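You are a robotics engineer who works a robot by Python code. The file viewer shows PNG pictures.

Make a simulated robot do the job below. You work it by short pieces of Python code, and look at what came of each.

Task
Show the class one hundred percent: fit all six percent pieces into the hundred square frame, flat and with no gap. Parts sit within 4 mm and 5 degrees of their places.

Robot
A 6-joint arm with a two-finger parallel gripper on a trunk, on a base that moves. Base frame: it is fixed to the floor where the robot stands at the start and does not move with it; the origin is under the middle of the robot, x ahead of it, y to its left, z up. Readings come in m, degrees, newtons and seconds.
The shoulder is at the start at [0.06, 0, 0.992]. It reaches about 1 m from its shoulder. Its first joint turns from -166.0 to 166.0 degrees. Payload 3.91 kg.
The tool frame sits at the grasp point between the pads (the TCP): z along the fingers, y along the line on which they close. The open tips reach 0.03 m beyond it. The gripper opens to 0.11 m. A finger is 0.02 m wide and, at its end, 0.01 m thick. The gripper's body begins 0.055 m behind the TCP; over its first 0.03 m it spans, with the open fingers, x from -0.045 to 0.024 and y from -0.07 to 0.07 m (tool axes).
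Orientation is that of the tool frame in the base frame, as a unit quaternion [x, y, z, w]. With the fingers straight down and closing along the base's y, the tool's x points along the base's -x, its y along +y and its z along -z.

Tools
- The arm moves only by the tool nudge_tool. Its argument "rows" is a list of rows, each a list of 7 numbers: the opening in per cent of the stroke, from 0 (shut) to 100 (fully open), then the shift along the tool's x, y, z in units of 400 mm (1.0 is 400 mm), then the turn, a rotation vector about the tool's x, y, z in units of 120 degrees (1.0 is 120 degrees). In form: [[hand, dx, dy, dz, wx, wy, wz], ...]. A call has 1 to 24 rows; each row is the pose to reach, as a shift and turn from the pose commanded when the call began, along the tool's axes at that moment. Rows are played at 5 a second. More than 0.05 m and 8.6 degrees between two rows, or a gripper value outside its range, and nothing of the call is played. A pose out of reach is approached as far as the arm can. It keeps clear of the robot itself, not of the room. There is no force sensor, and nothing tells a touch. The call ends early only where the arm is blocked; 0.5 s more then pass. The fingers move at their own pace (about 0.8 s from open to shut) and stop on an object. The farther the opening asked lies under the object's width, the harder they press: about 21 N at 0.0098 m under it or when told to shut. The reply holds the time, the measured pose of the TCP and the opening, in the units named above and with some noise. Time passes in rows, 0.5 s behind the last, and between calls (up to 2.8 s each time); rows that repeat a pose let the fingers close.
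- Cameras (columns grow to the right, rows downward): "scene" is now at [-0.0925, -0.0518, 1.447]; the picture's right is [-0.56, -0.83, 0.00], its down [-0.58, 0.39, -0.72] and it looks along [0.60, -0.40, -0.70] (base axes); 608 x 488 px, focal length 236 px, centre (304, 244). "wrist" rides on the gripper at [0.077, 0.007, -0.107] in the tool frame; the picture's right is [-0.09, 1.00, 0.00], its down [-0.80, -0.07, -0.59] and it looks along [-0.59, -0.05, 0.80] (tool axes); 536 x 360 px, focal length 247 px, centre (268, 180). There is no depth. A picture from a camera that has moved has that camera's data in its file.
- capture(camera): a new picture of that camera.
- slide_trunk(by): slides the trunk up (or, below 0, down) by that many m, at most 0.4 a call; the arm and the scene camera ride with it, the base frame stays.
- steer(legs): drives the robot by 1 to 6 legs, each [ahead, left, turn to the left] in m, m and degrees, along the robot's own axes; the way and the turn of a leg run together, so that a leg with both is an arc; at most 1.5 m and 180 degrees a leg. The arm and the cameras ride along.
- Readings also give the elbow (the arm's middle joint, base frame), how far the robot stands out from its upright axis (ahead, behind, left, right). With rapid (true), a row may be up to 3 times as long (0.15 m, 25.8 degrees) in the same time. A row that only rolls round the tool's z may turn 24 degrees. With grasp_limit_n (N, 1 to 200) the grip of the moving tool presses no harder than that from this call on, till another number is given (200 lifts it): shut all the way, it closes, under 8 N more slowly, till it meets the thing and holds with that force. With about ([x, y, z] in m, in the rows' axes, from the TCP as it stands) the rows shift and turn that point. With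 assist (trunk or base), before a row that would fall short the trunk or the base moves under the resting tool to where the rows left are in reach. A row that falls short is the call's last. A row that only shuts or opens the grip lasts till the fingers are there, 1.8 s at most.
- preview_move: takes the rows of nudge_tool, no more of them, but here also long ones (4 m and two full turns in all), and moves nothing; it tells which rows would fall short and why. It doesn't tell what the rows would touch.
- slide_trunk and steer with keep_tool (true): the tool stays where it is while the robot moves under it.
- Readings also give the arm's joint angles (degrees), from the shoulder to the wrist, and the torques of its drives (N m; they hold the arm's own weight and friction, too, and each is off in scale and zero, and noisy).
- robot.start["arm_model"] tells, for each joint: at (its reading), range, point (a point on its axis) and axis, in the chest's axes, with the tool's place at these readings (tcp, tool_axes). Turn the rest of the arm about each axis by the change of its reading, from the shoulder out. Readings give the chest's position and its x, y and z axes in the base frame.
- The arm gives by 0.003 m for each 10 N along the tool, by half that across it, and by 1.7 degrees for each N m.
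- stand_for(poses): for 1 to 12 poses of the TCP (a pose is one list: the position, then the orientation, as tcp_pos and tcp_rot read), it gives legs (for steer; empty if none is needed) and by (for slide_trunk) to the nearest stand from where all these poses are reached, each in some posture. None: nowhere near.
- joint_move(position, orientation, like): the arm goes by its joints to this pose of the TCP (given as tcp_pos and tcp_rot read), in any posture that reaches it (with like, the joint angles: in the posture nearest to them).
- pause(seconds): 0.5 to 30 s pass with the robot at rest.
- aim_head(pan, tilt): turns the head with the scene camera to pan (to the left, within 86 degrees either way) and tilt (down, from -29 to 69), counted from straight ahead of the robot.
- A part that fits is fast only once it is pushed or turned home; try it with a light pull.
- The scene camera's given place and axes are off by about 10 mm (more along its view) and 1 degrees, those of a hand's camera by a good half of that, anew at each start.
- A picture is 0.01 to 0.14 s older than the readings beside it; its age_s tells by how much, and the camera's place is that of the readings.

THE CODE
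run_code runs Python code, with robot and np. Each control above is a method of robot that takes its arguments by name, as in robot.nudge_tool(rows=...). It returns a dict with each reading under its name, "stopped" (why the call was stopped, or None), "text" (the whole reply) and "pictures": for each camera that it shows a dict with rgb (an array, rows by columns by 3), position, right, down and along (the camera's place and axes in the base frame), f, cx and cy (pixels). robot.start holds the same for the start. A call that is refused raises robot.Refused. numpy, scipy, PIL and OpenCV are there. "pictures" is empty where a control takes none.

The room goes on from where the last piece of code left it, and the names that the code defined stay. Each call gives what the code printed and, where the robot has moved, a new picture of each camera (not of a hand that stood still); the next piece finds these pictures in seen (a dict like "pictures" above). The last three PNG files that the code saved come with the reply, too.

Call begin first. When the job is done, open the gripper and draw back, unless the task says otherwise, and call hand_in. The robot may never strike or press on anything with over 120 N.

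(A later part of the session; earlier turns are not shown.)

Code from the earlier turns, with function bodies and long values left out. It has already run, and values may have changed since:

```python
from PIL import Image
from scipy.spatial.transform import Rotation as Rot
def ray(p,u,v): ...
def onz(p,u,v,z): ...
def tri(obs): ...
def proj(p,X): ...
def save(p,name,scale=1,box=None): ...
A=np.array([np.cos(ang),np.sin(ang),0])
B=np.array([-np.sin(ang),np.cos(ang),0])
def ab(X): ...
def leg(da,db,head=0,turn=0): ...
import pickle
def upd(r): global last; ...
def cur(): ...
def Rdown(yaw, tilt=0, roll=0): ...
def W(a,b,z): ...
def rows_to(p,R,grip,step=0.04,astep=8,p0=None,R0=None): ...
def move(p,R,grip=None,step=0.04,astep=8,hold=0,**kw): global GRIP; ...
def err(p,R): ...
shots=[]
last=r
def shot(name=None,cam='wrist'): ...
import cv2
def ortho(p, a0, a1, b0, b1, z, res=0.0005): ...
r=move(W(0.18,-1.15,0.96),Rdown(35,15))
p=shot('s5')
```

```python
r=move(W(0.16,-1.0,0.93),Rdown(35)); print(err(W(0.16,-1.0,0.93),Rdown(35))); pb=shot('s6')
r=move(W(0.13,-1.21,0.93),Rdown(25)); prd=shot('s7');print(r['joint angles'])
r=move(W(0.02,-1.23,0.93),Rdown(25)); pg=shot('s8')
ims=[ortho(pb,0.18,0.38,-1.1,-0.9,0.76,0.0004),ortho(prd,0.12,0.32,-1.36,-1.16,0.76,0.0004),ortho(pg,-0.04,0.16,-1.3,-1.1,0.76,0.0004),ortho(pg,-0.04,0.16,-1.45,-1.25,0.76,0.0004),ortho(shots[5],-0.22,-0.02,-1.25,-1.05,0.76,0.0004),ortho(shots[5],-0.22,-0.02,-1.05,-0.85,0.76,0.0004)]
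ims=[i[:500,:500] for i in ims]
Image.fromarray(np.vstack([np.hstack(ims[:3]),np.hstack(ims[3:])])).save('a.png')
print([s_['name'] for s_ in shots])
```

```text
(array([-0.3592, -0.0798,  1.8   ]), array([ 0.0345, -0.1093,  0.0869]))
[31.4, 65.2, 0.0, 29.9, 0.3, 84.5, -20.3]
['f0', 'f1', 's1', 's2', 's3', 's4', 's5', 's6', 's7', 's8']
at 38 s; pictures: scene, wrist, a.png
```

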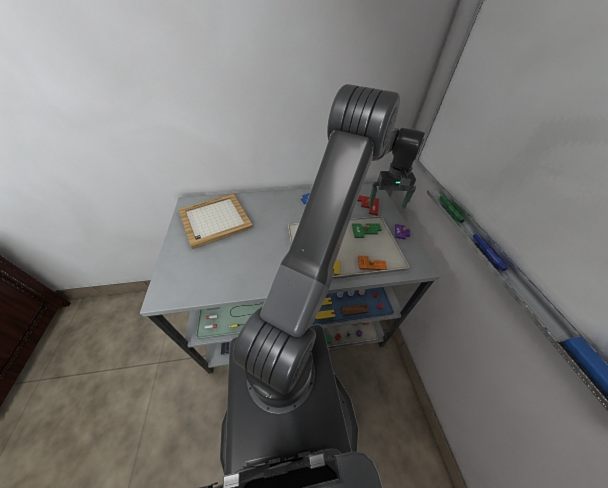

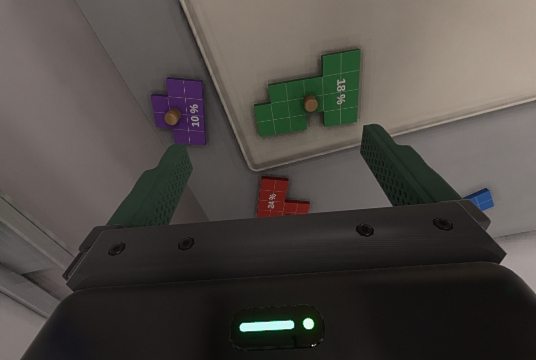

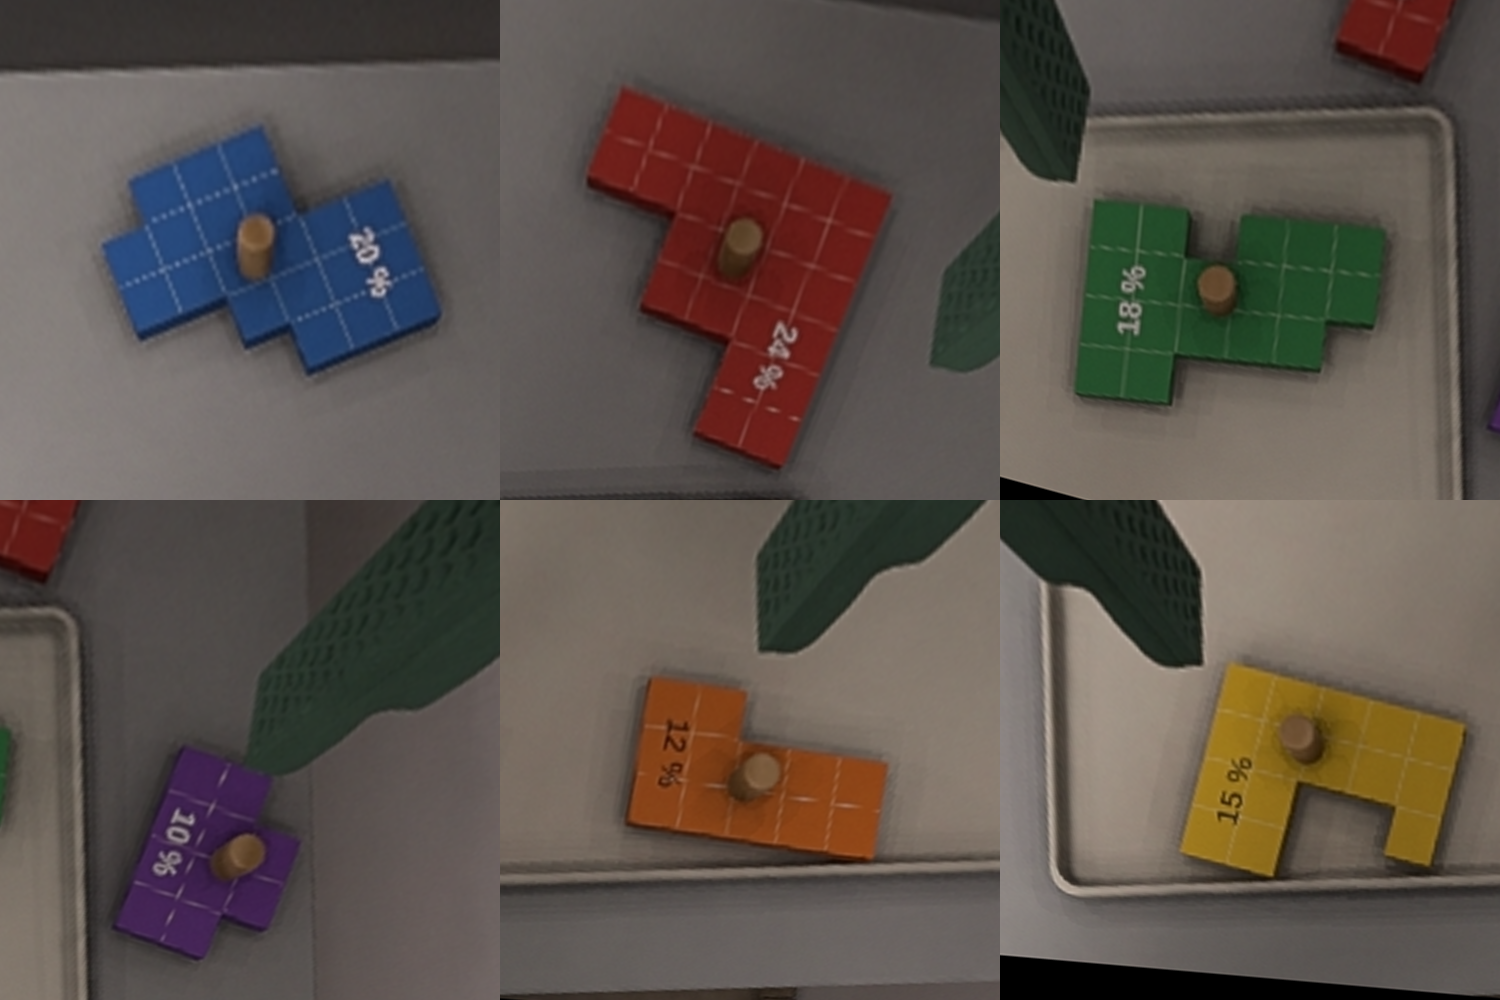

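```python
SH=dict(red=["XXXXXX","XXXXXX","..XXXX","..XXXX","....XX","....XX"],blue=[".XXX..","XXXX..","XXXXXX","..XXXX","...XXX"],green=["XX.XXX","XXXXXX","XXXXX.","XX...."],yellow=["XXXXX","XXXXX","XX..X","XX..."],orange=["XX...","XXXXX","XXXXX"],purple=["XX.","XXX","XXX","XX."])
M={k:np.array([[c=='X' for c in row] for row in v]) for k,v in SH.items()}
sols=[]
def solve(G,left,pl_):
    if not left: sols.append((G.copy(),dict(pl_))); return
    i,j=np.argwhere(G==' ')[0]
    for k in left:
        for q in range(4):
            m=np.rot90(M[k],q); j0=j-np.argmax(m[0])
            if j0<0 or j0+m.shape[1]>10 or i+m.shape[0]>10: continue
            sub=G[i:i+m.shape[0],j0:j0+m.shape[1]]
            if (sub[m]==' ').all():
                sub[m]=k[0]; pl_[k]=(q,int(i),int(j0)); solve(G,[x for x in left if x!=k],pl_); sub[m]=' '; del pl_[k]
G=np.full((10,10),' '); G[9,0]='#'
solve(G,list(M),{})
for g,pl_ in sols: print('\n'.join(' '.join(r_) for r_ in g),pl_,'\n')
r=move(W(0.02,-1.0,0.95),Rdown(35))
r=move(W(0.14,-0.56,0.92),Rdown(35)); p=shot('c0')
Image.fromarray(ortho(p,0.0,0.4,-0.76,-0.36,0.76,0.0004)).save('a.png')
print(r['text'])
```

```text
r r r r r r y y y y
r r r r r r y y y y
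r r r r g g g g y y
r r r r g g g g y y
r r b b b g g y y y
r r b b b g g g o o
b b b b b g g g o o
b b b b p p g g o o
b b b p p p p o o o
# b b p p p p o o o {'red': (1, 0, 0), 'yellow': (3, 0, 6), 'green': (3, 2, 4), 'blue': (1, 4, 0), 'orange': (1, 5, 7), 'purple': (1, 7, 3)} 

t: 44.0
tcp_pos: [0.4364, -0.373, 0.9226]
tcp_rot: [-0.299, 0.954, 0.0, 0.0]
grip_width: 0.1101
joint angles: [-25.5, 54.4, 0.0, 53.1, -0.1, 72.3, 27.3]
joint torques: [0.26, -35.14, 0.51, -6.0, -0.31, -0.03, -0.27]
elbow: [0.2267, -0.6329, 1.2838]
joints allow a turn about the tool's z of: [140.0, -200.0]
trunk travel left (down, up): [-0.407, 0.133]
robot x, y, heading: [0.026, -0.9521, 36.8]
stands out: [0.724, 0.28, 0.33, 0.28]
chest position: [0.0268, -0.9517, 0.9917]
chest axes: [[0.8022, 0.597, -0.0017], [-0.597, 0.8022, -0.0009], [0.0008, 0.0017, 1.0]]
head pan, tilt: [-10.1, 48.0]
at 44 s; pictures: scene, wrist, a.png
```

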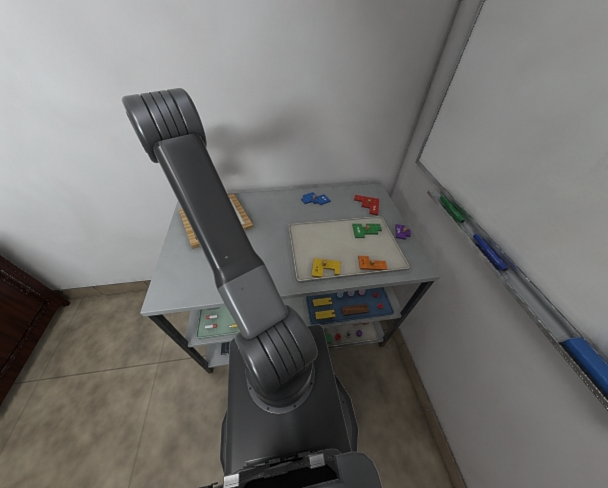

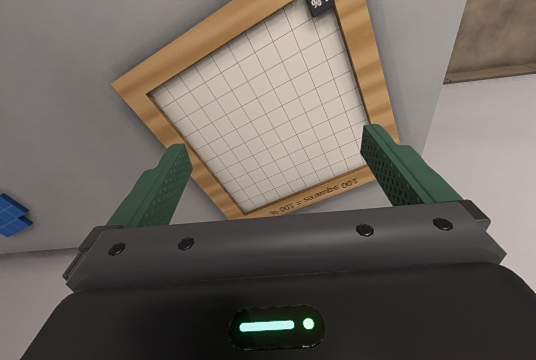

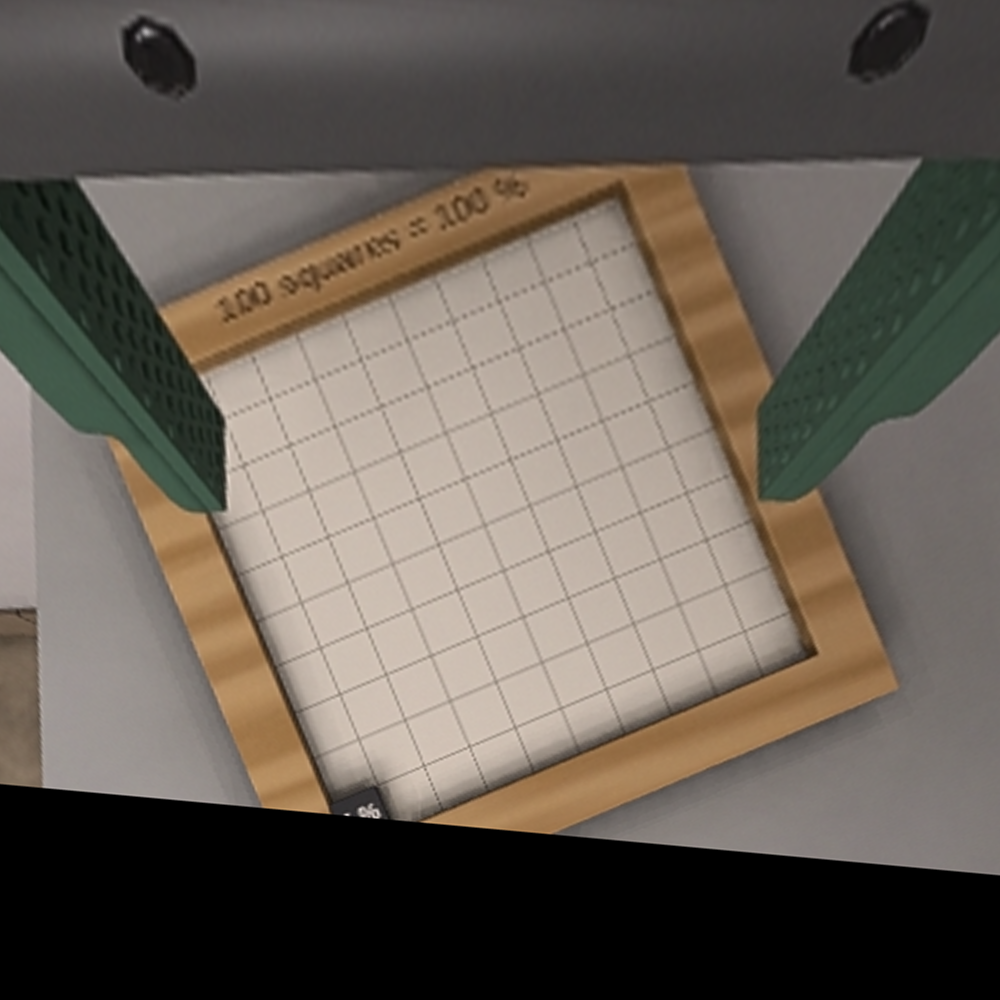

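```python
cal=[shots[1],shots[-1]]
for (a_,b_,z_,yaw,tilt,roll) in [(0.19,-0.565,0.90,57,0,0),(0.19,-0.565,0.85,57,0,0),(0.19,-0.565,0.90,102,0,0),(0.19,-0.565,0.88,147,0,0),(0.18,-0.565,0.90,192,0,0),(0.19,-0.565,0.88,147,15,0),(0.19,-0.565,0.87,57,15,0),(0.17,-0.565,0.88,57,-12,0),(0.19,-0.565,0.88,57,0,15),(0.19,-0.565,0.88,35,0,-15),(0.19,-0.565,0.90,12,0,0),(0.19,-0.565,0.88,-33,0,0),(0.19,-0.565,0.90,-78,0,0),(0.19,-0.565,0.95,-10,0,0)]:
    r=move(W(a_,b_,z_),Rdown(yaw,tilt,roll),hold=2)
    e=err(W(a_,b_,z_),Rdown(yaw,tilt,roll)); print(e, r['joint angles'], 'reach' in r['text'])
    if r['stopped']: break
    cal.append(shot('cal'))
ims=[c['rgb'][:240] for c in cal[1:]]
Image.fromarray(np.vstack([np.hstack(ims[i:i+3]) for i in range(0,15,3)])).save('a.png')
```

```text
(array([ 0.2096, -0.3414,  3.7   ]), array([ 0.138 ,  0.466 , -0.4861])) [-23.1, 61.4, 0.0, 43.2, -0.4, 75.2, 2.4] False
(array([-1.4904,  1.6586,  1.4   ]), array([ 0.0087, -0.2561,  0.026 ])) [-22.8, 64.4, 0.0, 45.1, 0.3, 70.5, 2.4] False
(array([-0.7904,  1.2586,  0.3   ]), array([-0.1781,  0.1442,  0.071 ])) [-23.0, 61.0, 0.0, 43.3, 0.0, 75.3, -42.2] False
(array([ 2.3096,  0.6586, -0.9   ]), array([ 0.1872, -0.1749, -0.0076])) [-23.1, 62.2, 0.0, 44.1, 0.1, 73.7, -87.2] False
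(array([-1.2819, -1.1771, -0.1   ]), array([ 0.012 , -0.1139,  0.1799])) [-23.4, 59.9, 0.0, 45.5, 0.0, 74.6, -131.7] False
(array([0.5096, 0.7586, 0.6   ]), array([-0.2237,  0.0424, -0.1052])) [-27.3, 62.9, 0.0, 46.9, -15.6, 72.3, -78.2] False
(array([-0.5904, -1.4414, -0.6   ]), array([0.2963, 0.1351, 0.1118])) [-22.9, 72.1, 0.0, 26.1, 0.4, 96.8, 2.8] False
(array([ 0.5265,  0.2871, -0.8   ]), array([-0.226 , -0.1047,  0.0329])) [-24.0, 54.7, 0.0, 60.7, -0.7, 52.5, 4.0] False
(array([0.1096, 0.1586, 1.3   ]), array([ 0.1137,  0.1389, -0.1629])) [-27.2, 63.0, 0.0, 46.9, -15.7, 72.4, 11.9] False
(array([-1.0904,  1.0586,  0.    ]), array([-0.3968, -0.0974,  0.0148])) [-18.6, 60.2, 0.0, 46.9, 15.5, 68.1, 15.0] False
(array([ 1.4096, -0.1414, -1.9   ]), array([0.102 , 0.1259, 0.1799])) [-23.2, 61.2, 0.0, 42.8, -0.1, 75.9, 48.1] False
(array([-0.5904, -1.4414,  1.3   ]), array([ 0.4069, -0.24  , -0.0076])) [-23.0, 62.8, 0.0, 43.2, 0.1, 74.4, 92.7] False
(array([ 0.4096,  0.5586, -0.7   ]), array([-0.0169,  0.1612, -0.3403])) [-23.1, 61.0, 0.0, 43.4, -0.2, 75.3, 137.6] False
(array([-0.6904,  2.1586,  1.4   ]), array([ 0.1042, -0.1241,  0.3266])) [-22.9, 58.3, 0.0, 40.5, 0.1, 81.1, 69.7] False
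at 68 s; pictures: scene, wrist, a.png
```

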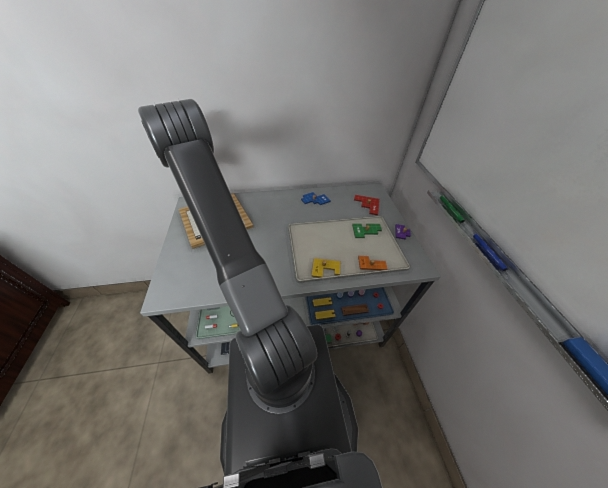

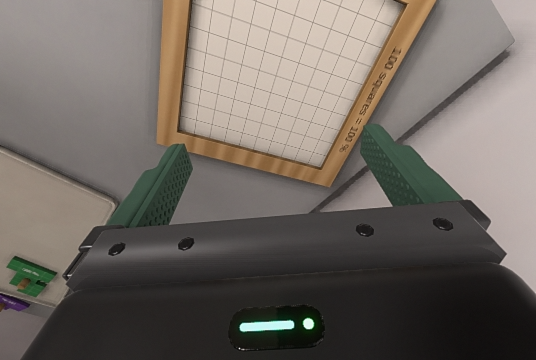

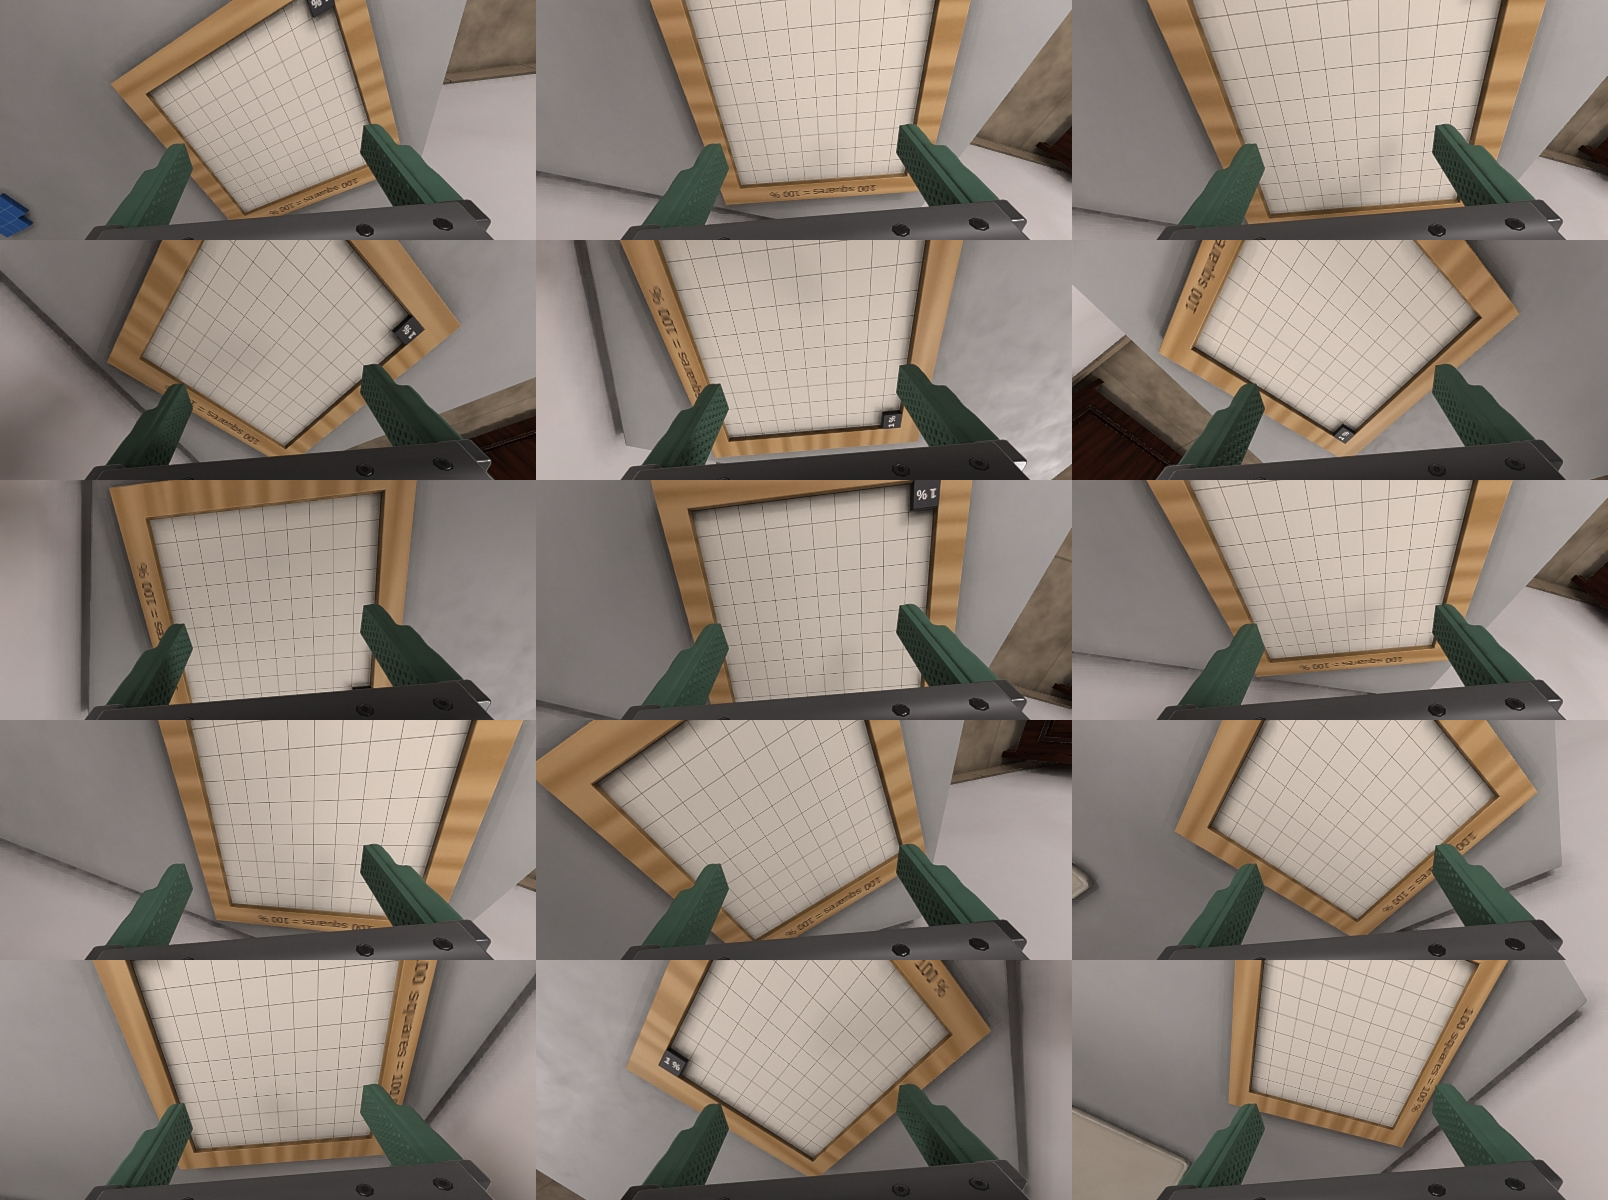

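```python
from scipy.optimize import least_squares, minimize
from scipy import ndimage as ndi
pickle.dump(shots,open('shots.pkl','wb'))
T=[];C=[]
for i in range(6):
    r=upd(robot.pause(seconds=0.5)); T.append(r['tcp_pos']+r['tcp_rot']); c=robot.capture(camera='wrist')['pictures']['wrist']; C.append(np.r_[c['position'],c['along'],c['right']])
print(np.array(T)); print(np.array(C))
def rect(p,c,th,z,half=0.13,res=0.0004,projf=None):
    # c: world xy; th: world angle of the picture's right (deg)
    t=np.radians(th); ex=np.array([np.cos(t),np.sin(t),0]); ey=np.array([-np.sin(t),np.cos(t),0])
    n=int(round(half/res)); g=np.arange(-n,n+1)*res
    X=np.array([c[0],c[1],z])+g[None,:,None]*ex-g[:,None,None]*ey
    uv=(projf or proj)(p,X).astype(np.float32)
    return cv2.remap(p['rgb'],uv[...,0]-0.5,uv[...,1]-0.5,cv2.INTER_CUBIC),X,uv
fc=W(0.194,-0.564,0)[:2]; fth=35-90+22
ims=[rect(c,fc,fth,0.76,res=0.0007)[0] for c in cal]
Image.fromarray(np.vstack([np.hstack(ims[i:i+4]) for i in range(0,16,4)])).save('a.png')
```

```text
[[ 0.4804 -0.356   0.9484  0.09    0.996  -0.001  -0.001 ]
 [ 0.4804 -0.356   0.9484  0.091   0.996  -0.001  -0.001 ]
 [ 0.4804 -0.356   0.9484  0.091   0.996  -0.001  -0.001 ]
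 [ 0.4804 -0.356   0.9484  0.091   0.996  -0.001  -0.001 ]
 [ 0.4804 -0.356   0.9484  0.091   0.996  -0.001  -0.001 ]
 [ 0.4804 -0.356   0.9484  0.091   0.996  -0.001  -0.001 ]]
[[ 0.4048 -0.3356  1.0543  0.5718 -0.1568 -0.8053  0.2649  0.9643  0.0002]
 [ 0.4049 -0.3352  1.0547  0.5714 -0.1591 -0.8051  0.2658  0.964  -0.002 ]
 [ 0.4049 -0.3352  1.0547  0.5714 -0.1591 -0.8051  0.2658  0.964  -0.0019]
 [ 0.4049 -0.3352  1.0547  0.5714 -0.1591 -0.8051  0.2658  0.964  -0.0019]
 [ 0.4049 -0.3352  1.0547  0.5714 -0.1591 -0.8051  0.2658  0.964  -0.0019]
 [ 0.4049 -0.3352  1.0547  0.5714 -0.1591 -0.8051  0.2658  0.964  -0.0019]]
at 71 s; pictures: scene, wrist, a.png
```

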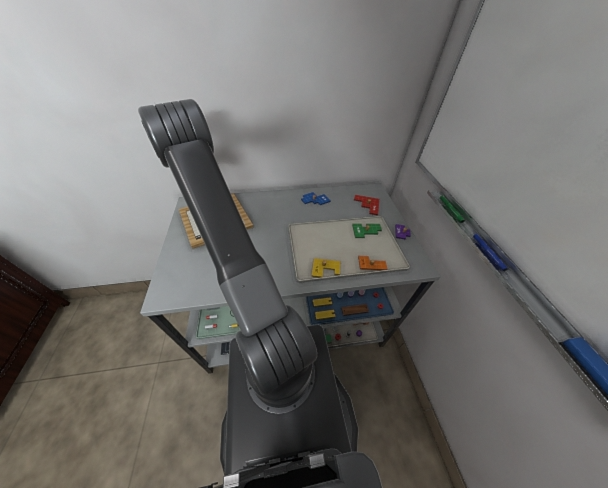

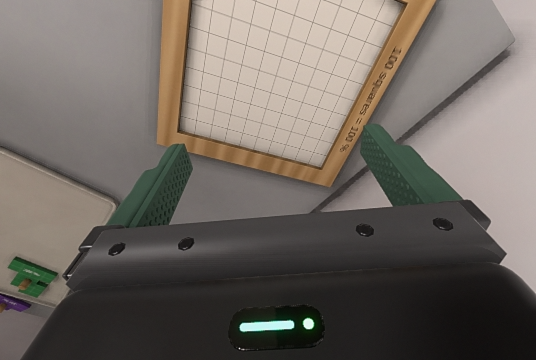

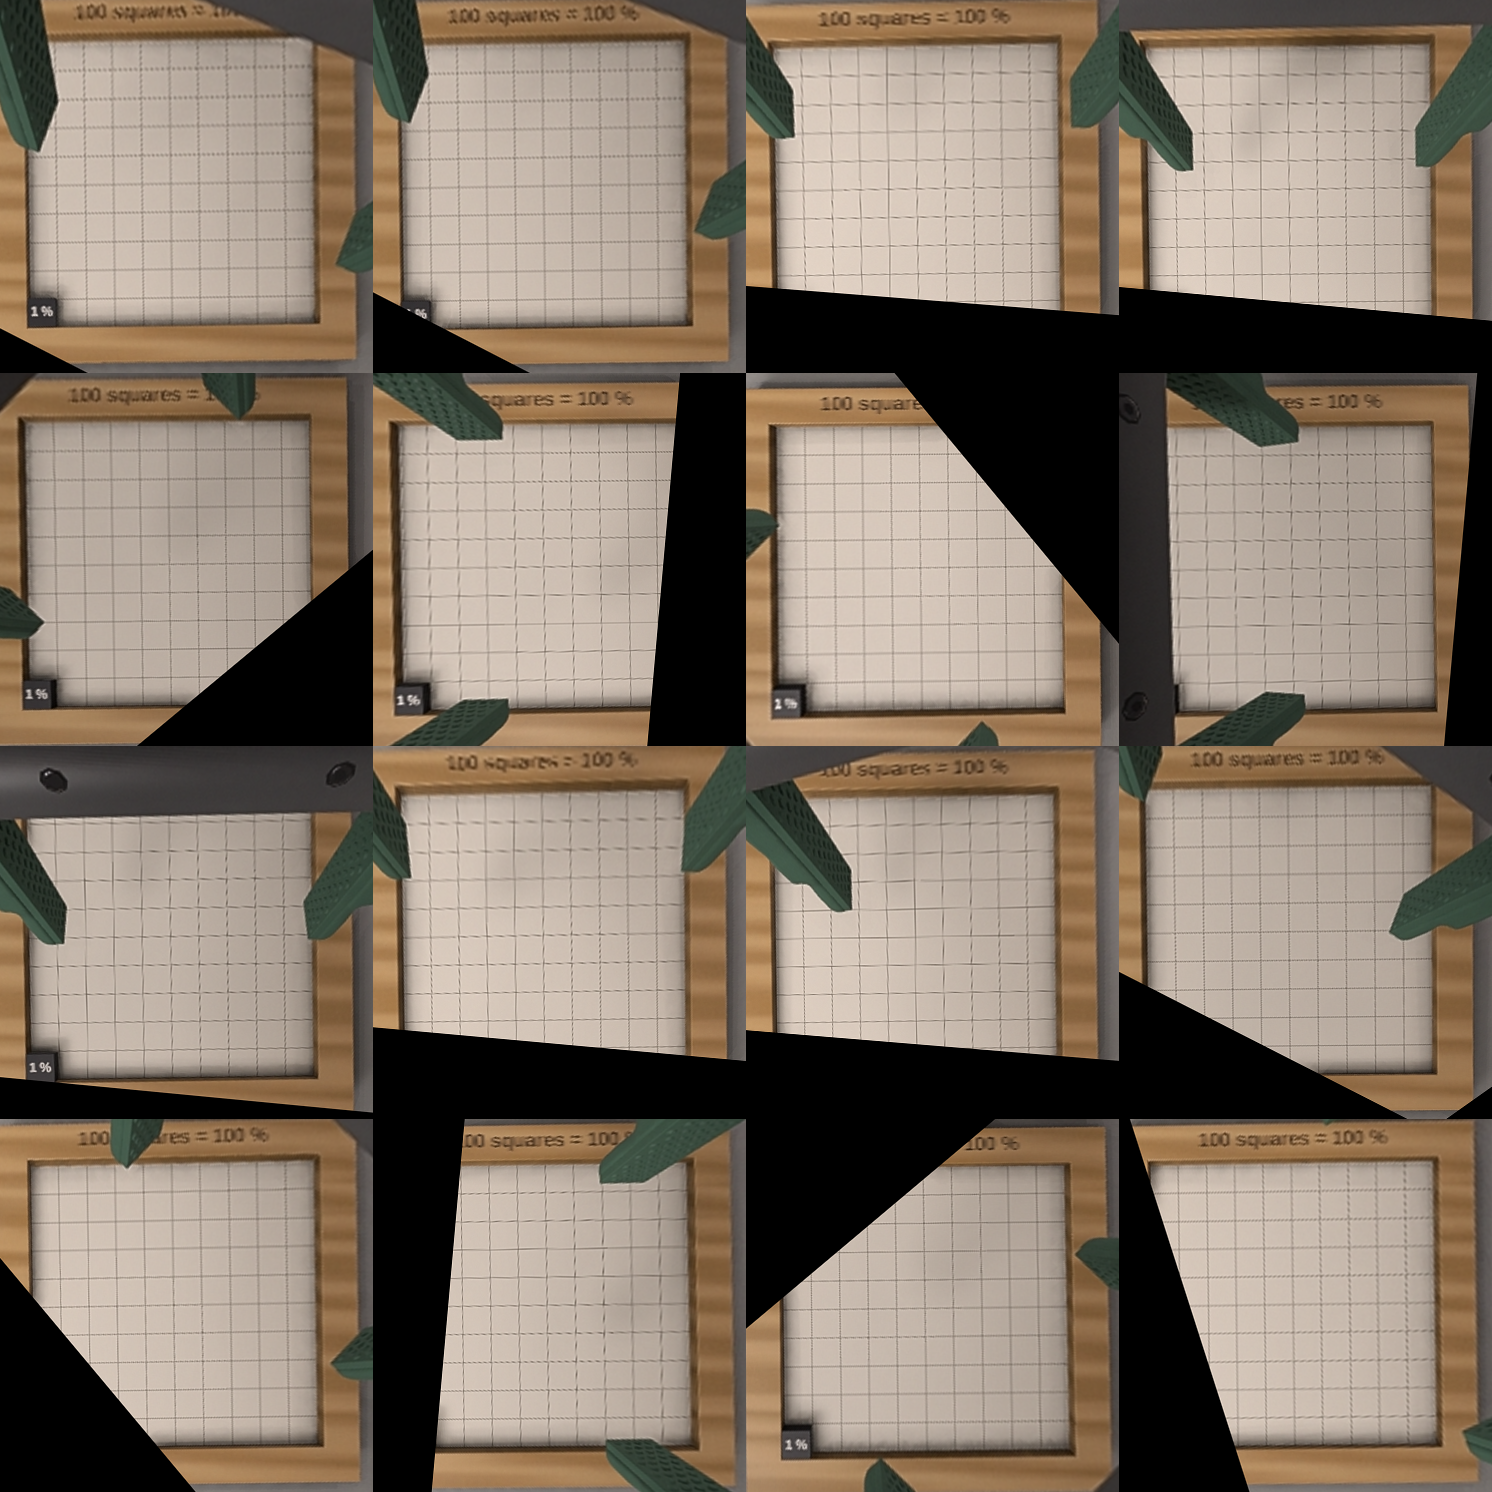

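```python
def axes2(th):
    t=np.radians(th); return np.array([np.cos(t),np.sin(t),0]),np.array([-np.sin(t),np.cos(t),0])
ex,ey=axes2(fth); fc2=fc+(-0.009*ex+0.0*ey)[:2]; fth2=fth+0.8
def crossings(p,c,th,z,cell=0.02,projf=None,search=0.007):
    res=0.0004
    im,X,uv=rect(p,c,th,z,0.12,res,projf); f=im.astype(float); g=f.mean(2)
    valid=(g>110)&(f[...,2]/np.maximum(f[...,0],1)>0.72)&(f[...,0]>=f[...,1])
    valid=ndi.binary_closing(valid,iterations=3); valid=ndi.binary_erosion(valid,iterations=3)
    dx=ndi.gaussian_filter(g,(0.01,2.0),order=(0,2)); dy=ndi.gaussian_filter(g,(2.0,0.01),order=(2,0))
    L=35
    V=ndi.uniform_filter1d(dx*valid,L,axis=0); H=ndi.uniform_filter1d(dy*valid,L,axis=1)
    ok=ndi.minimum_filter1d(valid,L,axis=0)&ndi.minimum_filter1d(valid,L,axis=1)
    S=V+H; n=(im.shape[0]-1)//2; out=[]; w=int(search/res)
    for i in range(-4,5):
        for j in range(-4,5):
            y=int(round(n-j*cell/res));x=int(round(n+i*cell/res))
            sub=S[y-w:y+w+1,x-w:x+w+1]; k=np.unravel_index(sub.argmax(),sub.shape); y+=k[0]-w;x+=k[1]-w
            if not ok[y,x] or min(V[y,x],H[y,x])<0.3 or min(k)==0 or max(k)==2*w: continue
            fx=0.5*(S[y,x-1]-S[y,x+1])/(S[y,x-1]-2*S[y,x]+S[y,x+1]); fy=0.5*(S[y-1,x]-S[y+1,x])/(S[y-1,x]-2*S[y,x]+S[y+1,x])
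            u=ndi.map_coordinates(uv[...,0].astype(float),[[y+fy],[x+fx]],order=1)[0];v=ndi.map_coordinates(uv[...,1].astype(float),[[y+fy],[x+fx]],order=1)[0]
            out.append((i,j,u,v))
    return np.array(out)
det=[crossings(c,fc2,fth2,0.76) for c in cal]
for d in det:
    Hh,_=cv2.findHomography(d[:,:2],d[:,2:],cv2.RANSAC,2.0); e=cv2.perspectiveTransform(d[None,:,:2].copy(),Hh)[0]-d[:,2:]
    print(len(d),np.sqrt((e**2).mean()).round(3),np.abs(e).max().round(2))
def camR(p):
    R=np.array([p['right'],p['down'],p['along']]).T; U,_,Vt=np.linalg.svd(R); return U@Vt
def projc(p,X,k,dp=None):
    R=camR(p); o=np.array(p['position'])+R@k[:3]; R=R@Rot.from_rotvec(k[3:6]).as_matrix()
    if dp is not None: o=o+dp[:3]; R=Rot.from_rotvec(dp[3:6]).as_matrix()@R
    d=(np.asarray(X)-o)@R; x=d[...,:2]/d[...,2:]; r2=(x**2).sum(-1,keepdims=True)
    return x*(1+k[7]*r2)*(p['f']*(1+k[6]))+np.array([p['cx']+k[8],p['cy']+k[9]])
def gridpts(ij,g):
    ex,ey=axes2(g[3]); return g[:3]+g[4]*(ij[:,:1]*ex+ij[:,1:2]*ey)
def fitcal(free_int):
    N=len(cal)
    def res(x):
        k=x[:10];g=x[10:15];dp=x[15:].reshape(N,6);o=[]
        for c,d,q in zip(cal,det,dp): o.append(((projc(c,gridpts(d[:,:2],g),k,q)-d[:,2:])/0.15).ravel())
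        o.append((dp/np.array([.0005]*3+[.002]*3)).ravel()); o.append(k[6:]/np.array(free_int))
        return np.concatenate(o)
    x0=np.r_[np.zeros(10),fc2,0.76,fth2,0.02,np.zeros(6*N)]
    so=least_squares(res,x0,loss='soft_l1',x_scale='jac'); x=so.x
    cov=np.linalg.inv(so.jac.T@so.jac); sd=np.sqrt(np.diag(cov))
    print('k',x[:3]*1000,np.degrees(x[3:6]),x[6:10],'\nsd',sd[:3]*1000,np.degrees(sd[3:6]),sd[6:10],'\ng',x[10:15],x[14]*1000,sd[10:15]*1000,'rms',np.sqrt((so.fun**2).mean())*.15)
    return x
x1=fitcal([1e-6,1e-6,1e-4,1e-4]); print(x1[15:].reshape(-1,6)*np.array([1000]*3+[57.3]*3))
x2=fitcal([.05,.1,5,5]); print(x2[15:].reshape(-1,6)*np.array([1000]*3+[57.3]*3))
```

```text
78 0.454 5.14
78 0.093 0.21
70 0.086 0.29
68 0.08 0.34
74 0.083 0.26
73 0.1 0.3
71 0.077 0.23
47 0.11 0.32
68 0.083 0.35
71 0.08 0.21
61 0.106 0.3
72 0.066 0.2
72 0.084 0.24
67 0.074 0.3
70 0.075 0.21
70 0.092 0.22
k [-2.6062  1.7518 -0.4738] [ 0.5307 -0.3999  0.9754] [ 0.  0. -0. -0.] 
sd [0.3952 0.7433 1.3339] [0.0368 0.1422 0.1936] [0.     0.     0.0001 0.0001] 
g [  0.4736  -0.3484   0.7613 -33.3012   0.0198] 19.77616671415502 [  0.2127   0.2116   1.4065 235.7712   0.1137] rms 0.14501004381996616
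[[-0.388  -0.3888 -1.0557 -0.0755  0.05    0.0348]
 [-0.0198  0.2336 -0.0934 -0.0572 -0.0109 -0.0229]
 [-0.0734  0.5488 -0.4377  0.0015  0.0986 -0.0791]
 [-0.0943  0.1917  0.2069 -0.0435  0.023   0.0729]
 [-0.1372 -0.3588  0.1227 -0.0397 -0.0308  0.0847]
 [ 0.4131 -0.5115 -0.2675 -0.1116  0.0416 -0.0131]
 [ 0.1298  0.191  -0.5193 -0.0812  0.0029  0.1181]
 [-0.0131 -0.0395  0.1457  0.043   0.0762 -0.0212]
 [-0.2352  1.1064 -0.2162  0.0382  0.0367 -0.0434]
 [ 0.1477  0.15    0.9661  0.0578  0.0278 -0.0295]
 [ 0.2923 -0.2609  1.7209 -0.0258 -0.061   0.0046]
 [ 0.4617 -0.0644 -0.7064 -0.0897 -0.0549  0.0444]
 [-0.6113  0.3966  0.4699 -0.0148  0.0385 -0.1808]
 [ 0.4378 -0.6229  0.6379 -0.0386 -0.0697  0.0104]
 [-0.45    0.1266 -0.4836 -0.0319 -0.008   0.0109]
 [ 0.0651 -0.3576  0.4011 -0.1198 -0.0283 -0.0261]]
k [-2.6151  1.7407 -0.6636] [ 0.5311 -0.3961  0.9734] [0.0014 0.0009 0.0026 0.0224] 
sd [0.3977 0.7465 1.3959] [0.0814 0.1421 0.194 ] [0.002  0.0009 0.074  0.3243] 
g [  0.4736  -0.3485   0.7613 -33.2985   0.0198] 19.7563288091962 [  0.2133   0.2134   1.4243 236.1817   0.1172] rms 0.1452029490115827
[[-0.3761 -0.3881 -1.0453 -0.0725  0.0482  0.036 ]
 [-0.016   0.2335 -0.0912 -0.0572 -0.0134 -0.0235]
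 [-0.0788  0.5394 -0.4375  0.0012  0.0996 -0.0788]
 [-0.0855  0.2022  0.1962 -0.041   0.0223  0.0733]
 [-0.1415 -0.3742  0.1219 -0.0399 -0.0307  0.0849]
 [ 0.4026 -0.5279 -0.2704 -0.1095  0.0406 -0.0145]
 [ 0.1434  0.1805 -0.5181 -0.0799  0.002   0.1166]
 [-0.0218 -0.0324  0.1477  0.0416  0.0777 -0.0197]
 [-0.2306  1.1154 -0.2139  0.0384  0.0363 -0.0432]
 [ 0.1618  0.1685  0.9599  0.0549  0.0287 -0.0304]
 [ 0.2948 -0.2621  1.7112 -0.0234 -0.0586  0.006 ]
 [ 0.4649 -0.069  -0.7144 -0.0907 -0.0556  0.044 ]
 [-0.6218  0.3889  0.4703 -0.0145  0.0391 -0.1805]
 [ 0.447  -0.623   0.6314 -0.0405 -0.0689  0.0093]
 [-0.4524  0.1295 -0.4849 -0.0317 -0.0085  0.0105]
 [ 0.0383 -0.3594  0.4196 -0.1175 -0.024  -0.0254]]
at 71 s; pictures: none, as the robot has not moved
```

```python
K=x1[:10].copy(); GF=x1[10:15].copy(); DP=x1[15:].reshape(-1,6)
def corr(p,dp=None,k=None):
    k=K if k is None else k
    R=camR(p); o=np.array(p['position'])+R@k[:3]; R=R@Rot.from_rotvec(k[3:6]).as_matrix()
    if dp is not None: o=o+dp[:3]; R=Rot.from_rotvec(dp[3:6]).as_matrix()@R
    q=dict(p); q.update(position=o,right=R[:,0],down=R[:,1],along=R[:,2]); return q
calc=[corr(c,d) for c,d in zip(cal,DP)]
FEX,FEY=axes2(GF[3])
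def F(x,y,dz=0): return GF[:3]+x*FEX+y*FEY+np.array([0,0,dz])
def toF(X): d=np.asarray(X)-GF[:3]; return np.array([d@FEX,d@FEY,d[2]])
import matplotlib; matplotlib.use('Agg'); import matplotlib.pyplot as plt
fig,ax=plt.subplots(4,2,figsize=(16,14))
for si,(nx,ny) in enumerate([(1,0),(0,1),(-1,0),(0,-1)]):
    n=nx*FEX+ny*FEY; t=np.cross([0,0,1],n)
    for c in calc:
        ss=np.arange(0.085,0.14,0.0001); tt=np.linspace(-0.05,0.05,60)
        X=GF[:3]+np.array([0,0,0.008])+ss[None,:,None]*n+tt[:,None,None]*t
        uv=proj(c,X).astype(np.float32)
        if uv[...,1].min()<1 or uv[...,1].max()>200: continue
        im=cv2.remap(c['rgb'],uv[...,0]-.5,uv[...,1]-.5,cv2.INTER_LINEAR).astype(float)
        good=~((im[...,1]>im[...,0]+3).any(1))
        if good.sum()<20: continue
        pr_=im[good].mean(0); cp=(c['position']-GF[:3]); sl=(0.1-cp@n)/cp[2]
        ax[si,0].plot(ss*1000,pr_[:,0],label='%.2f'%sl); ax[si,1].plot(ss*1000,pr_[:,2]/pr_[:,0])
    ax[si,0].legend(fontsize=7,ncol=2); ax[si,0].set_title(str((nx,ny)))
    for a_ in ax[si]: a_.set_xticks(np.arange(86,140,2)); a_.grid()
plt.tight_layout(); plt.savefig('a.png',dpi=95); plt.close()
```

```text
Traceback (most recent call last):
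  File "code16", line 12, in <module>
    import matplotlib; matplotlib.use('Agg'); import matplotlib.pyplot as plt
    ^^^^^^^^^^^^^^^^^
ModuleNotFoundError: No module named 'matplotlib'
at 71 s; pictures: none, as the robot has not moved
```

```python
def samp(p,X):
    uv=proj(p,X).astype(np.float32)
    return cv2.remap(p['rgb'].astype(np.float32),uv[...,0]-.5,uv[...,1]-.5,cv2.INTER_LINEAR),uv
for si,(nx,ny) in enumerate([(1,0),(0,1),(-1,0),(0,-1)]):
    n=nx*FEX+ny*FEY; t=np.cross([0,0,1],n); rows=[]
    for c in calc:
        ss=np.arange(0.088,0.145,0.0001); tt=np.linspace(-0.06,0.06,80)
        X=GF[:3]+ss[None,:,None]*n+tt[:,None,None]*t
        im,uv=samp(c,X)
        good=~((im[...,1]>im[...,0]+3).any(1))&(uv[:,:260,1].min(1)>1)&(uv[:,:260,1].max(1)<200)
        if good.sum()<20: continue
        pr_=im[good].mean(0); cp=(c['position']-GF[:3])
        g=ndi.gaussian_filter1d(pr_[:,0],3,order=1); gb=ndi.gaussian_filter1d(pr_[:,2],3,order=1); gc=ndi.gaussian_filter1d(pr_[:,0]-pr_[:,2],3,order=1)
        i1=np.argmin(gb[:260]); i2=i1+np.argmax(g[i1:260]); i3=300+np.argmin(gc[300:])
        rows.append(((ss[i2]-cp@n)/cp[2],ss[i1]*1000,ss[i2]*1000,(ss[i3]-cp@n)/cp[2],ss[i3]*1000))
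    rows=np.array(sorted(rows)); print((nx,ny)); print(rows.round(2))
    m=rows[:,0]>0.25
    print('floor edge',np.median(rows[m,1]),'top edge: height, half width',np.polyfit(rows[m,0],rows[m,2],1))
```

```text
(1, 0)
[[  0.16  98.5  100.3    0.26 125.  ]
 [  0.16  98.3  100.2    0.26 125.  ]
 [  0.2   98.3  100.5    0.28 121.4 ]
 [  0.4   98.5  101.8    0.5  126.6 ]
 [  0.42  98.5  101.9    0.53 126.7 ]
 [  0.44  98.5  102.     0.55 126.9 ]
 [  0.49  98.4  102.3    0.61 127.3 ]
 [  0.5   98.5  102.5    0.62 127.4 ]
 [  0.53  98.5  102.6    0.62 127.3 ]
 [  0.56  98.6  102.7    0.64 127.6 ]
 [  0.57  98.5  102.8    0.66 127.7 ]
 [  0.57  98.5  102.9    0.69 127.7 ]
 [  0.59  98.6  103.     0.69 127.8 ]
 [  0.62  98.5  103.1    0.72 127.9 ]
 [  0.76  98.6  104.1    0.87 129.  ]]
floor edge 98.5000000000003 top edge: height, half width [ 6.2651 99.2691]
(0, 1)
[[  0.19  98.6  100.7    0.29 125.3 ]
 [  0.24  99.   101.     0.34 125.6 ]
 [  0.44  98.7  102.2    0.55 126.9 ]
 [  0.45  98.8  102.2    0.53 126.8 ]
 [  0.45  98.8  102.3    0.55 127.  ]
 [  0.48  99.   102.4    0.59 127.2 ]
 [  0.63  98.9  103.4    0.73 128.1 ]
 [  0.66  99.1  103.4    0.76 128.3 ]
 [  0.75  98.8  104.2    0.85 128.9 ]
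 [  0.81  98.9  104.4    0.9  129.3 ]
 [  0.83  98.8  104.8    0.94 129.4 ]
 [  0.84  98.9  104.5    0.95 129.5 ]
 [  0.87  99.   104.7    0.96 129.5 ]
 [  1.08  98.9  106.3    1.2  131.1 ]]
floor edge 98.9000000000003 top edge: height, half width [ 6.2689 99.413 ]
(-1, 0)
[[  0.19  98.5  100.9    0.28 125.4 ]
 [  0.2   98.5  101.1    0.3  125.4 ]
 [  0.21  98.6  101.1    0.29 125.5 ]
 [  0.23  98.6  101.3    0.33 125.7 ]
 [  0.35  98.6  102.     0.47 126.5 ]
 [  0.44  98.6  102.6    0.54 126.9 ]
 [  0.45  98.7  102.7    0.56 127.1 ]
 [  0.48  98.6  102.8    0.58 127.2 ]
 [  0.48  98.6  102.8    0.59 127.2 ]
 [  0.56  98.7  103.4    0.69 127.9 ]
 [  0.66  98.8  104.     0.76 128.3 ]
 [  0.66  98.7  104.     0.76 128.4 ]
 [  0.82  98.6  105.     0.93 129.3 ]]
floor edge 98.60000000000029 top edge: height, half width [ 6.3467 99.7885]
(0, -1)
[[ -0.14  97.1   98.9   -0.05 123.7 ]
 [ -0.04  98.    99.4    0.05 123.8 ]
 [  0.17  98.3  100.9    0.27 125.1 ]
 [  0.2   98.3  101.     0.3  125.3 ]
 [  0.24  98.3  101.2    0.33 125.5 ]
 [  0.39  98.3  102.1    0.49 126.4 ]
 [  0.42  98.4  102.5    0.53 126.8 ]
 [  0.47  98.4  102.8    0.58 127.1 ]
 [  0.58  98.5  103.5    0.68 127.8 ]
 [  0.64  98.5  103.8    0.73 128.1 ]]
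floor edge 98.40000000000029 top edge: height, half width [ 6.6451 99.6097]
at 71 s; pictures: none, as the robot has not moved
```

```python
CELL=GF[4]; INSET=0.0005
def segs(name):
    m=M[name]; H_,W_=m.shape; P=np.pad(m,1); out=[]
    # (mid x, mid y in cells, nx, ny, kind) kind 0: inner line, 1: outline (n points out)
    for i in range(H_+1):
        for j in range(W_):
            up,dn=P[i,j+1],P[i+1,j+1]
            if up and dn: out.append((j+.5,-i,0,1,0))
            elif dn: out.append((j+.5,-i,0,1,1))
            elif up: out.append((j+.5,-i,0,-1,1))
    for i in range(H_):
        for j in range(W_+1):
            l,r_=P[i+1,j],P[i+1,j+1]
            if l and r_: out.append((j,-i-.5,1,0,0))
            elif l: out.append((j,-i-.5,1,0,1))
            elif r_: out.append((j,-i-.5,-1,0,1))
    return np.array(out,float)
SEG={k:segs(k) for k in M}
CEN={k:np.array([np.argwhere(M[k])[:,1].mean()+.5,-(np.argwhere(M[k])[:,0].mean()+.5)]) for k in M}
# pose: x,y,z(top face) of the centroid, yaw deg, tilt x, tilt y deg (world axes)
def poseR(q): return Rot.from_rotvec(np.radians([q[4],q[5],0]))*Rot.from_euler('z',q[3],degrees=True)
def p2w(q,xy,dz=0):
    xy=np.asarray(xy); P=np.concatenate([xy,np.full(xy.shape[:-1]+(1,),dz)],-1)
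    return P@poseR(q).as_matrix().T+q[:3]
def gripmask(p):
    # True where the gripper hides the room
    f=p['rgb'].astype(int); m=np.zeros(f.shape[:2],np.uint8)
    cv2.fillPoly(m,[np.array([(0,360),(20,355),(60,275),(92,224),(125,223),(395,203),(472,197),(508,252),(536,285),(536,360)])],1)
    if p['gw']>0.1:
        cv2.fillPoly(m,[np.array([(168,142),(187,141),(195,168),(171,228),(100,230),(142,168),(156,165)]),np.array([(361,122),(380,121),(402,142),(414,143),(465,202),(392,208),(358,153)])],1)
    if 'fmask' in p: m|=p['fmask']
    return m>0
def measure(p,name,q,w,inset,mask=None):
    S=SEG[name]; S2=[]
    for o in (-0.22,0.22):
        T=S.copy(); T[:,0]+=o*-S[:,3]; T[:,1]+=o*S[:,2]; S2.append(T)
    S=np.vstack(S2); n=S[:,2:4]; t=np.c_[-n[:,1],n[:,0]]
    base=(S[:,:2]-CEN[name])*CELL; mid=base-n*inset*S[:,4:5]
    ss=np.arange(-w-0.0012,w+0.00121,0.0001); tt=np.linspace(-0.0035,0.0035,11)
    XY=mid[:,None,None,:]+ss[None,None,:,None]*n[:,None,None,:]+tt[None,:,None,None]*t[:,None,None,:]
    X=p2w(q,XY); N=len(S)
    im,uv=samp(p,X.reshape(N*len(tt),len(ss),3)); im=im.reshape(N,len(tt),len(ss),3); uv=uv.reshape(N,len(tt),len(ss),2)
    gm=gripmask(p) if mask is None else mask
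    u=uv[...,0].astype(int);v=uv[...,1].astype(int)
    bad=((u<2)|(u>533)|(v<2)|(v>357)|gm[v.clip(0,359),u.clip(0,535)]).any((1,2))
    prof=im.mean(1); out=[]
    Rm=poseR(q).as_matrix(); cl=(p['position']-q[:3])@Rm
    for k in range(N):
        if bad[k]: continue
        pr_=prof[k]; face=(cl[:2]-mid[k])@n[k]/cl[2]
        if S[k,4]==0:
            sig=-ndi.gaussian_filter1d(pr_.mean(1),5,order=2)*25; thr=1.0
        else:
            d=ndi.gaussian_filter1d(pr_,3,order=1,axis=0)
            if face>0.28:   # side face is seen: top (bright) to side (dark)
                top=pr_[:8].mean(0); sig=-(d@top)/np.linalg.norm(top)*8; thr=3
            elif face>-0.02: continue
            else: sig=np.linalg.norm(d,axis=1)*8; thr=6
        i=12+np.argmax(sig[12:-12])
        if sig[i]<thr or i<=12 or i>=len(ss)-13: continue
        fr=0.5*(sig[i-1]-sig[i+1])/(sig[i-1]-2*sig[i]+sig[i+1]+1e-12)
        uvm=proj(p,p2w(q,mid[k]+n[k]*(ss[i]+fr*0.0001)))
        out.append((*base[k],*n[k],S[k,4]*(2 if face>0 else 1),*uvm,sig[i]))
    return np.array(out).reshape(-1,8)
def backproj(p,uv,q,dz=0):
    d=p['along']+np.outer((uv[:,0]-p['cx'])/p['f'],p['right'])+np.outer((uv[:,1]-p['cy'])/p['f'],p['down'])
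    Rm=poseR(q).as_matrix(); o=(p['position']-q[:3])@Rm; d=d@Rm
    return (o+d*((dz-o[2])/d[:,2:]))[:,:2]
def fitpiece(ps,name,q0,free=(0,1,2,3),ws=(0.006,0.004,0.002,0.0012,0.001),fit_inset=False,verbose=True,prior=None):
    q=np.array(q0,float); ins=np.array([INSET,INSET]); free=list(free)
    for w in ws:
        ms=[measure(p,name,q,w,ins[0]) for p in ps]
        fr=free if w<0.003 else [i for i in free if i in (0,1,3)]
        fi=fit_inset and w<0.003
        def res(x):
            qq=q.copy(); qq[fr]+=x[:len(fr)]*np.array([.001,.001,.001,1,1,1])[fr]; e=x[len(fr):]*0.001 if fi else ins; o=[]
            for p,m in zip(ps,ms):
                if len(m)==0: continue
                xy=backproj(p,m[:,5:7],qq); o.append((((xy-m[:,:2])*m[:,2:4]).sum(1)+np.where(m[:,4]==1,e[0],0)+np.where(m[:,4]==2,e[1],0))*1000)
            return np.concatenate(o)
        so=least_squares(res,np.r_[np.zeros(len(fr)),ins*1000 if fi else []],loss='cauchy',f_scale=max(0.15,w*200))
        q[fr]+=so.x[:len(fr)]*np.array([.001,.001,.001,1,1,1])[fr]
        if fi: ins=so.x[len(fr):]*0.001
    if verbose: print(name,'ab',ab(q[:3]),'ang',q[3:].round(2),'n',len(so.fun),'inl',int((np.abs(so.fun)<0.3).sum()),'mad %.3f'%np.median(np.abs(so.fun)),'inset',ins*1000 if fit_inset else '')
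    return q
def outline(name,inset=None):
    inset=INSET if inset is None else inset
    S=SEG[name]; S=S[S[:,4]==1]; n=S[:,2:4]; t=np.c_[-n[:,1],n[:,0]]; mid=(S[:,:2]-CEN[name])*CELL-n*inset
    return np.stack([mid-t*CELL/2,mid+t*CELL/2],1)
def overlay(p,items,scale=3,box=None):
    im=cv2.resize(p['rgb'],None,fx=scale,fy=scale,interpolation=cv2.INTER_CUBIC)
    for name,q,col in items:
        for a_,b_ in proj(p,p2w(np.asarray(q,float),outline(name))):
            cv2.line(im,tuple(((a_*scale-.5)*16).astype(int)),tuple(((b_*scale-.5)*16).astype(int)),col,1,cv2.LINE_AA,4)
    if box: im=im[box[1]*scale:box[3]*scale,box[0]*scale:box[2]*scale]
    return im
def init(name,view,a1,b1,px,ang):
    # px: pixel of the pattern's top-left corner in the earlier ortho tile
    X=onz(corr(view),*proj(view,W(a1-px[1]*0.0004,b1-px[0]*0.0004,0.76)),0.7615)
    th=ang-55; ex,ey=axes2(th); c=X+CELL*(CEN[name][0]*ex+CEN[name][1]*ey)
    return np.r_[c,th,0,0]
s4=shots[5]
V=dict(blue=(pb,0.38,-0.9,(86,198),22),red=(prd,0.32,-1.16,(122,87),-22),green=(pg,0.16,-1.1,(94,200),-5),purple=(pg,0.16,-1.25,(182,247),-21),orange=(s4,-0.02,-1.05,(150,178),-6),yellow=(s4,-0.02,-0.85,(228,163),-14))
PQ={};tiles=[]
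for k,v in V.items():
    p=corr(v[0]); PQ[k]=fitpiece([p],k,init(k,*v),fit_inset=True)
    c=proj(p,PQ[k][:3]); im=np.pad(overlay(p,[(k,PQ[k],(0,255,255))],4),((300,300),(300,300),(0,0))); x,y=(c*4).astype(int)+300
    tiles.append(im[y-250:y+250,x-250:x+250])
Image.fromarray(np.vstack([np.hstack(tiles[:3]),np.hstack(tiles[3:])])).save('a.png')
```

```text
blue ab [ 0.2802 -1.0126  0.7556] ang [-33.99   0.     0.  ] n 88 inl 78 mad 0.080 inset [0.6409 0.1637]
red ab [ 0.2159 -1.2624  0.7563] ang [-77.89   0.     0.  ] n 113 inl 81 mad 0.182 inset [0.3689 0.5231]
green ab [ 0.0418 -1.1883  0.7582] ang [-62.   0.   0.] n 78 inl 59 mad 0.070 inset [0.1276 0.1669]
purple ab [ 0.0147 -1.3379  0.7548] ang [-76.57   0.     0.  ] n 35 inl 29 mad 0.108 inset [0.5518 0.5554]
orange ab [-0.1354 -1.1507  0.7628] ang [-64.83   0.     0.  ] n 45 inl 39 mad 0.128 inset [0.5759 0.5   ]
yellow ab [-0.1272 -0.9787  0.7615] ang [-70.77   0.     0.  ] n 61 inl 57 mad 0.082 inset [0.6722 0.5891]
at 71 s; pictures: a.png
```

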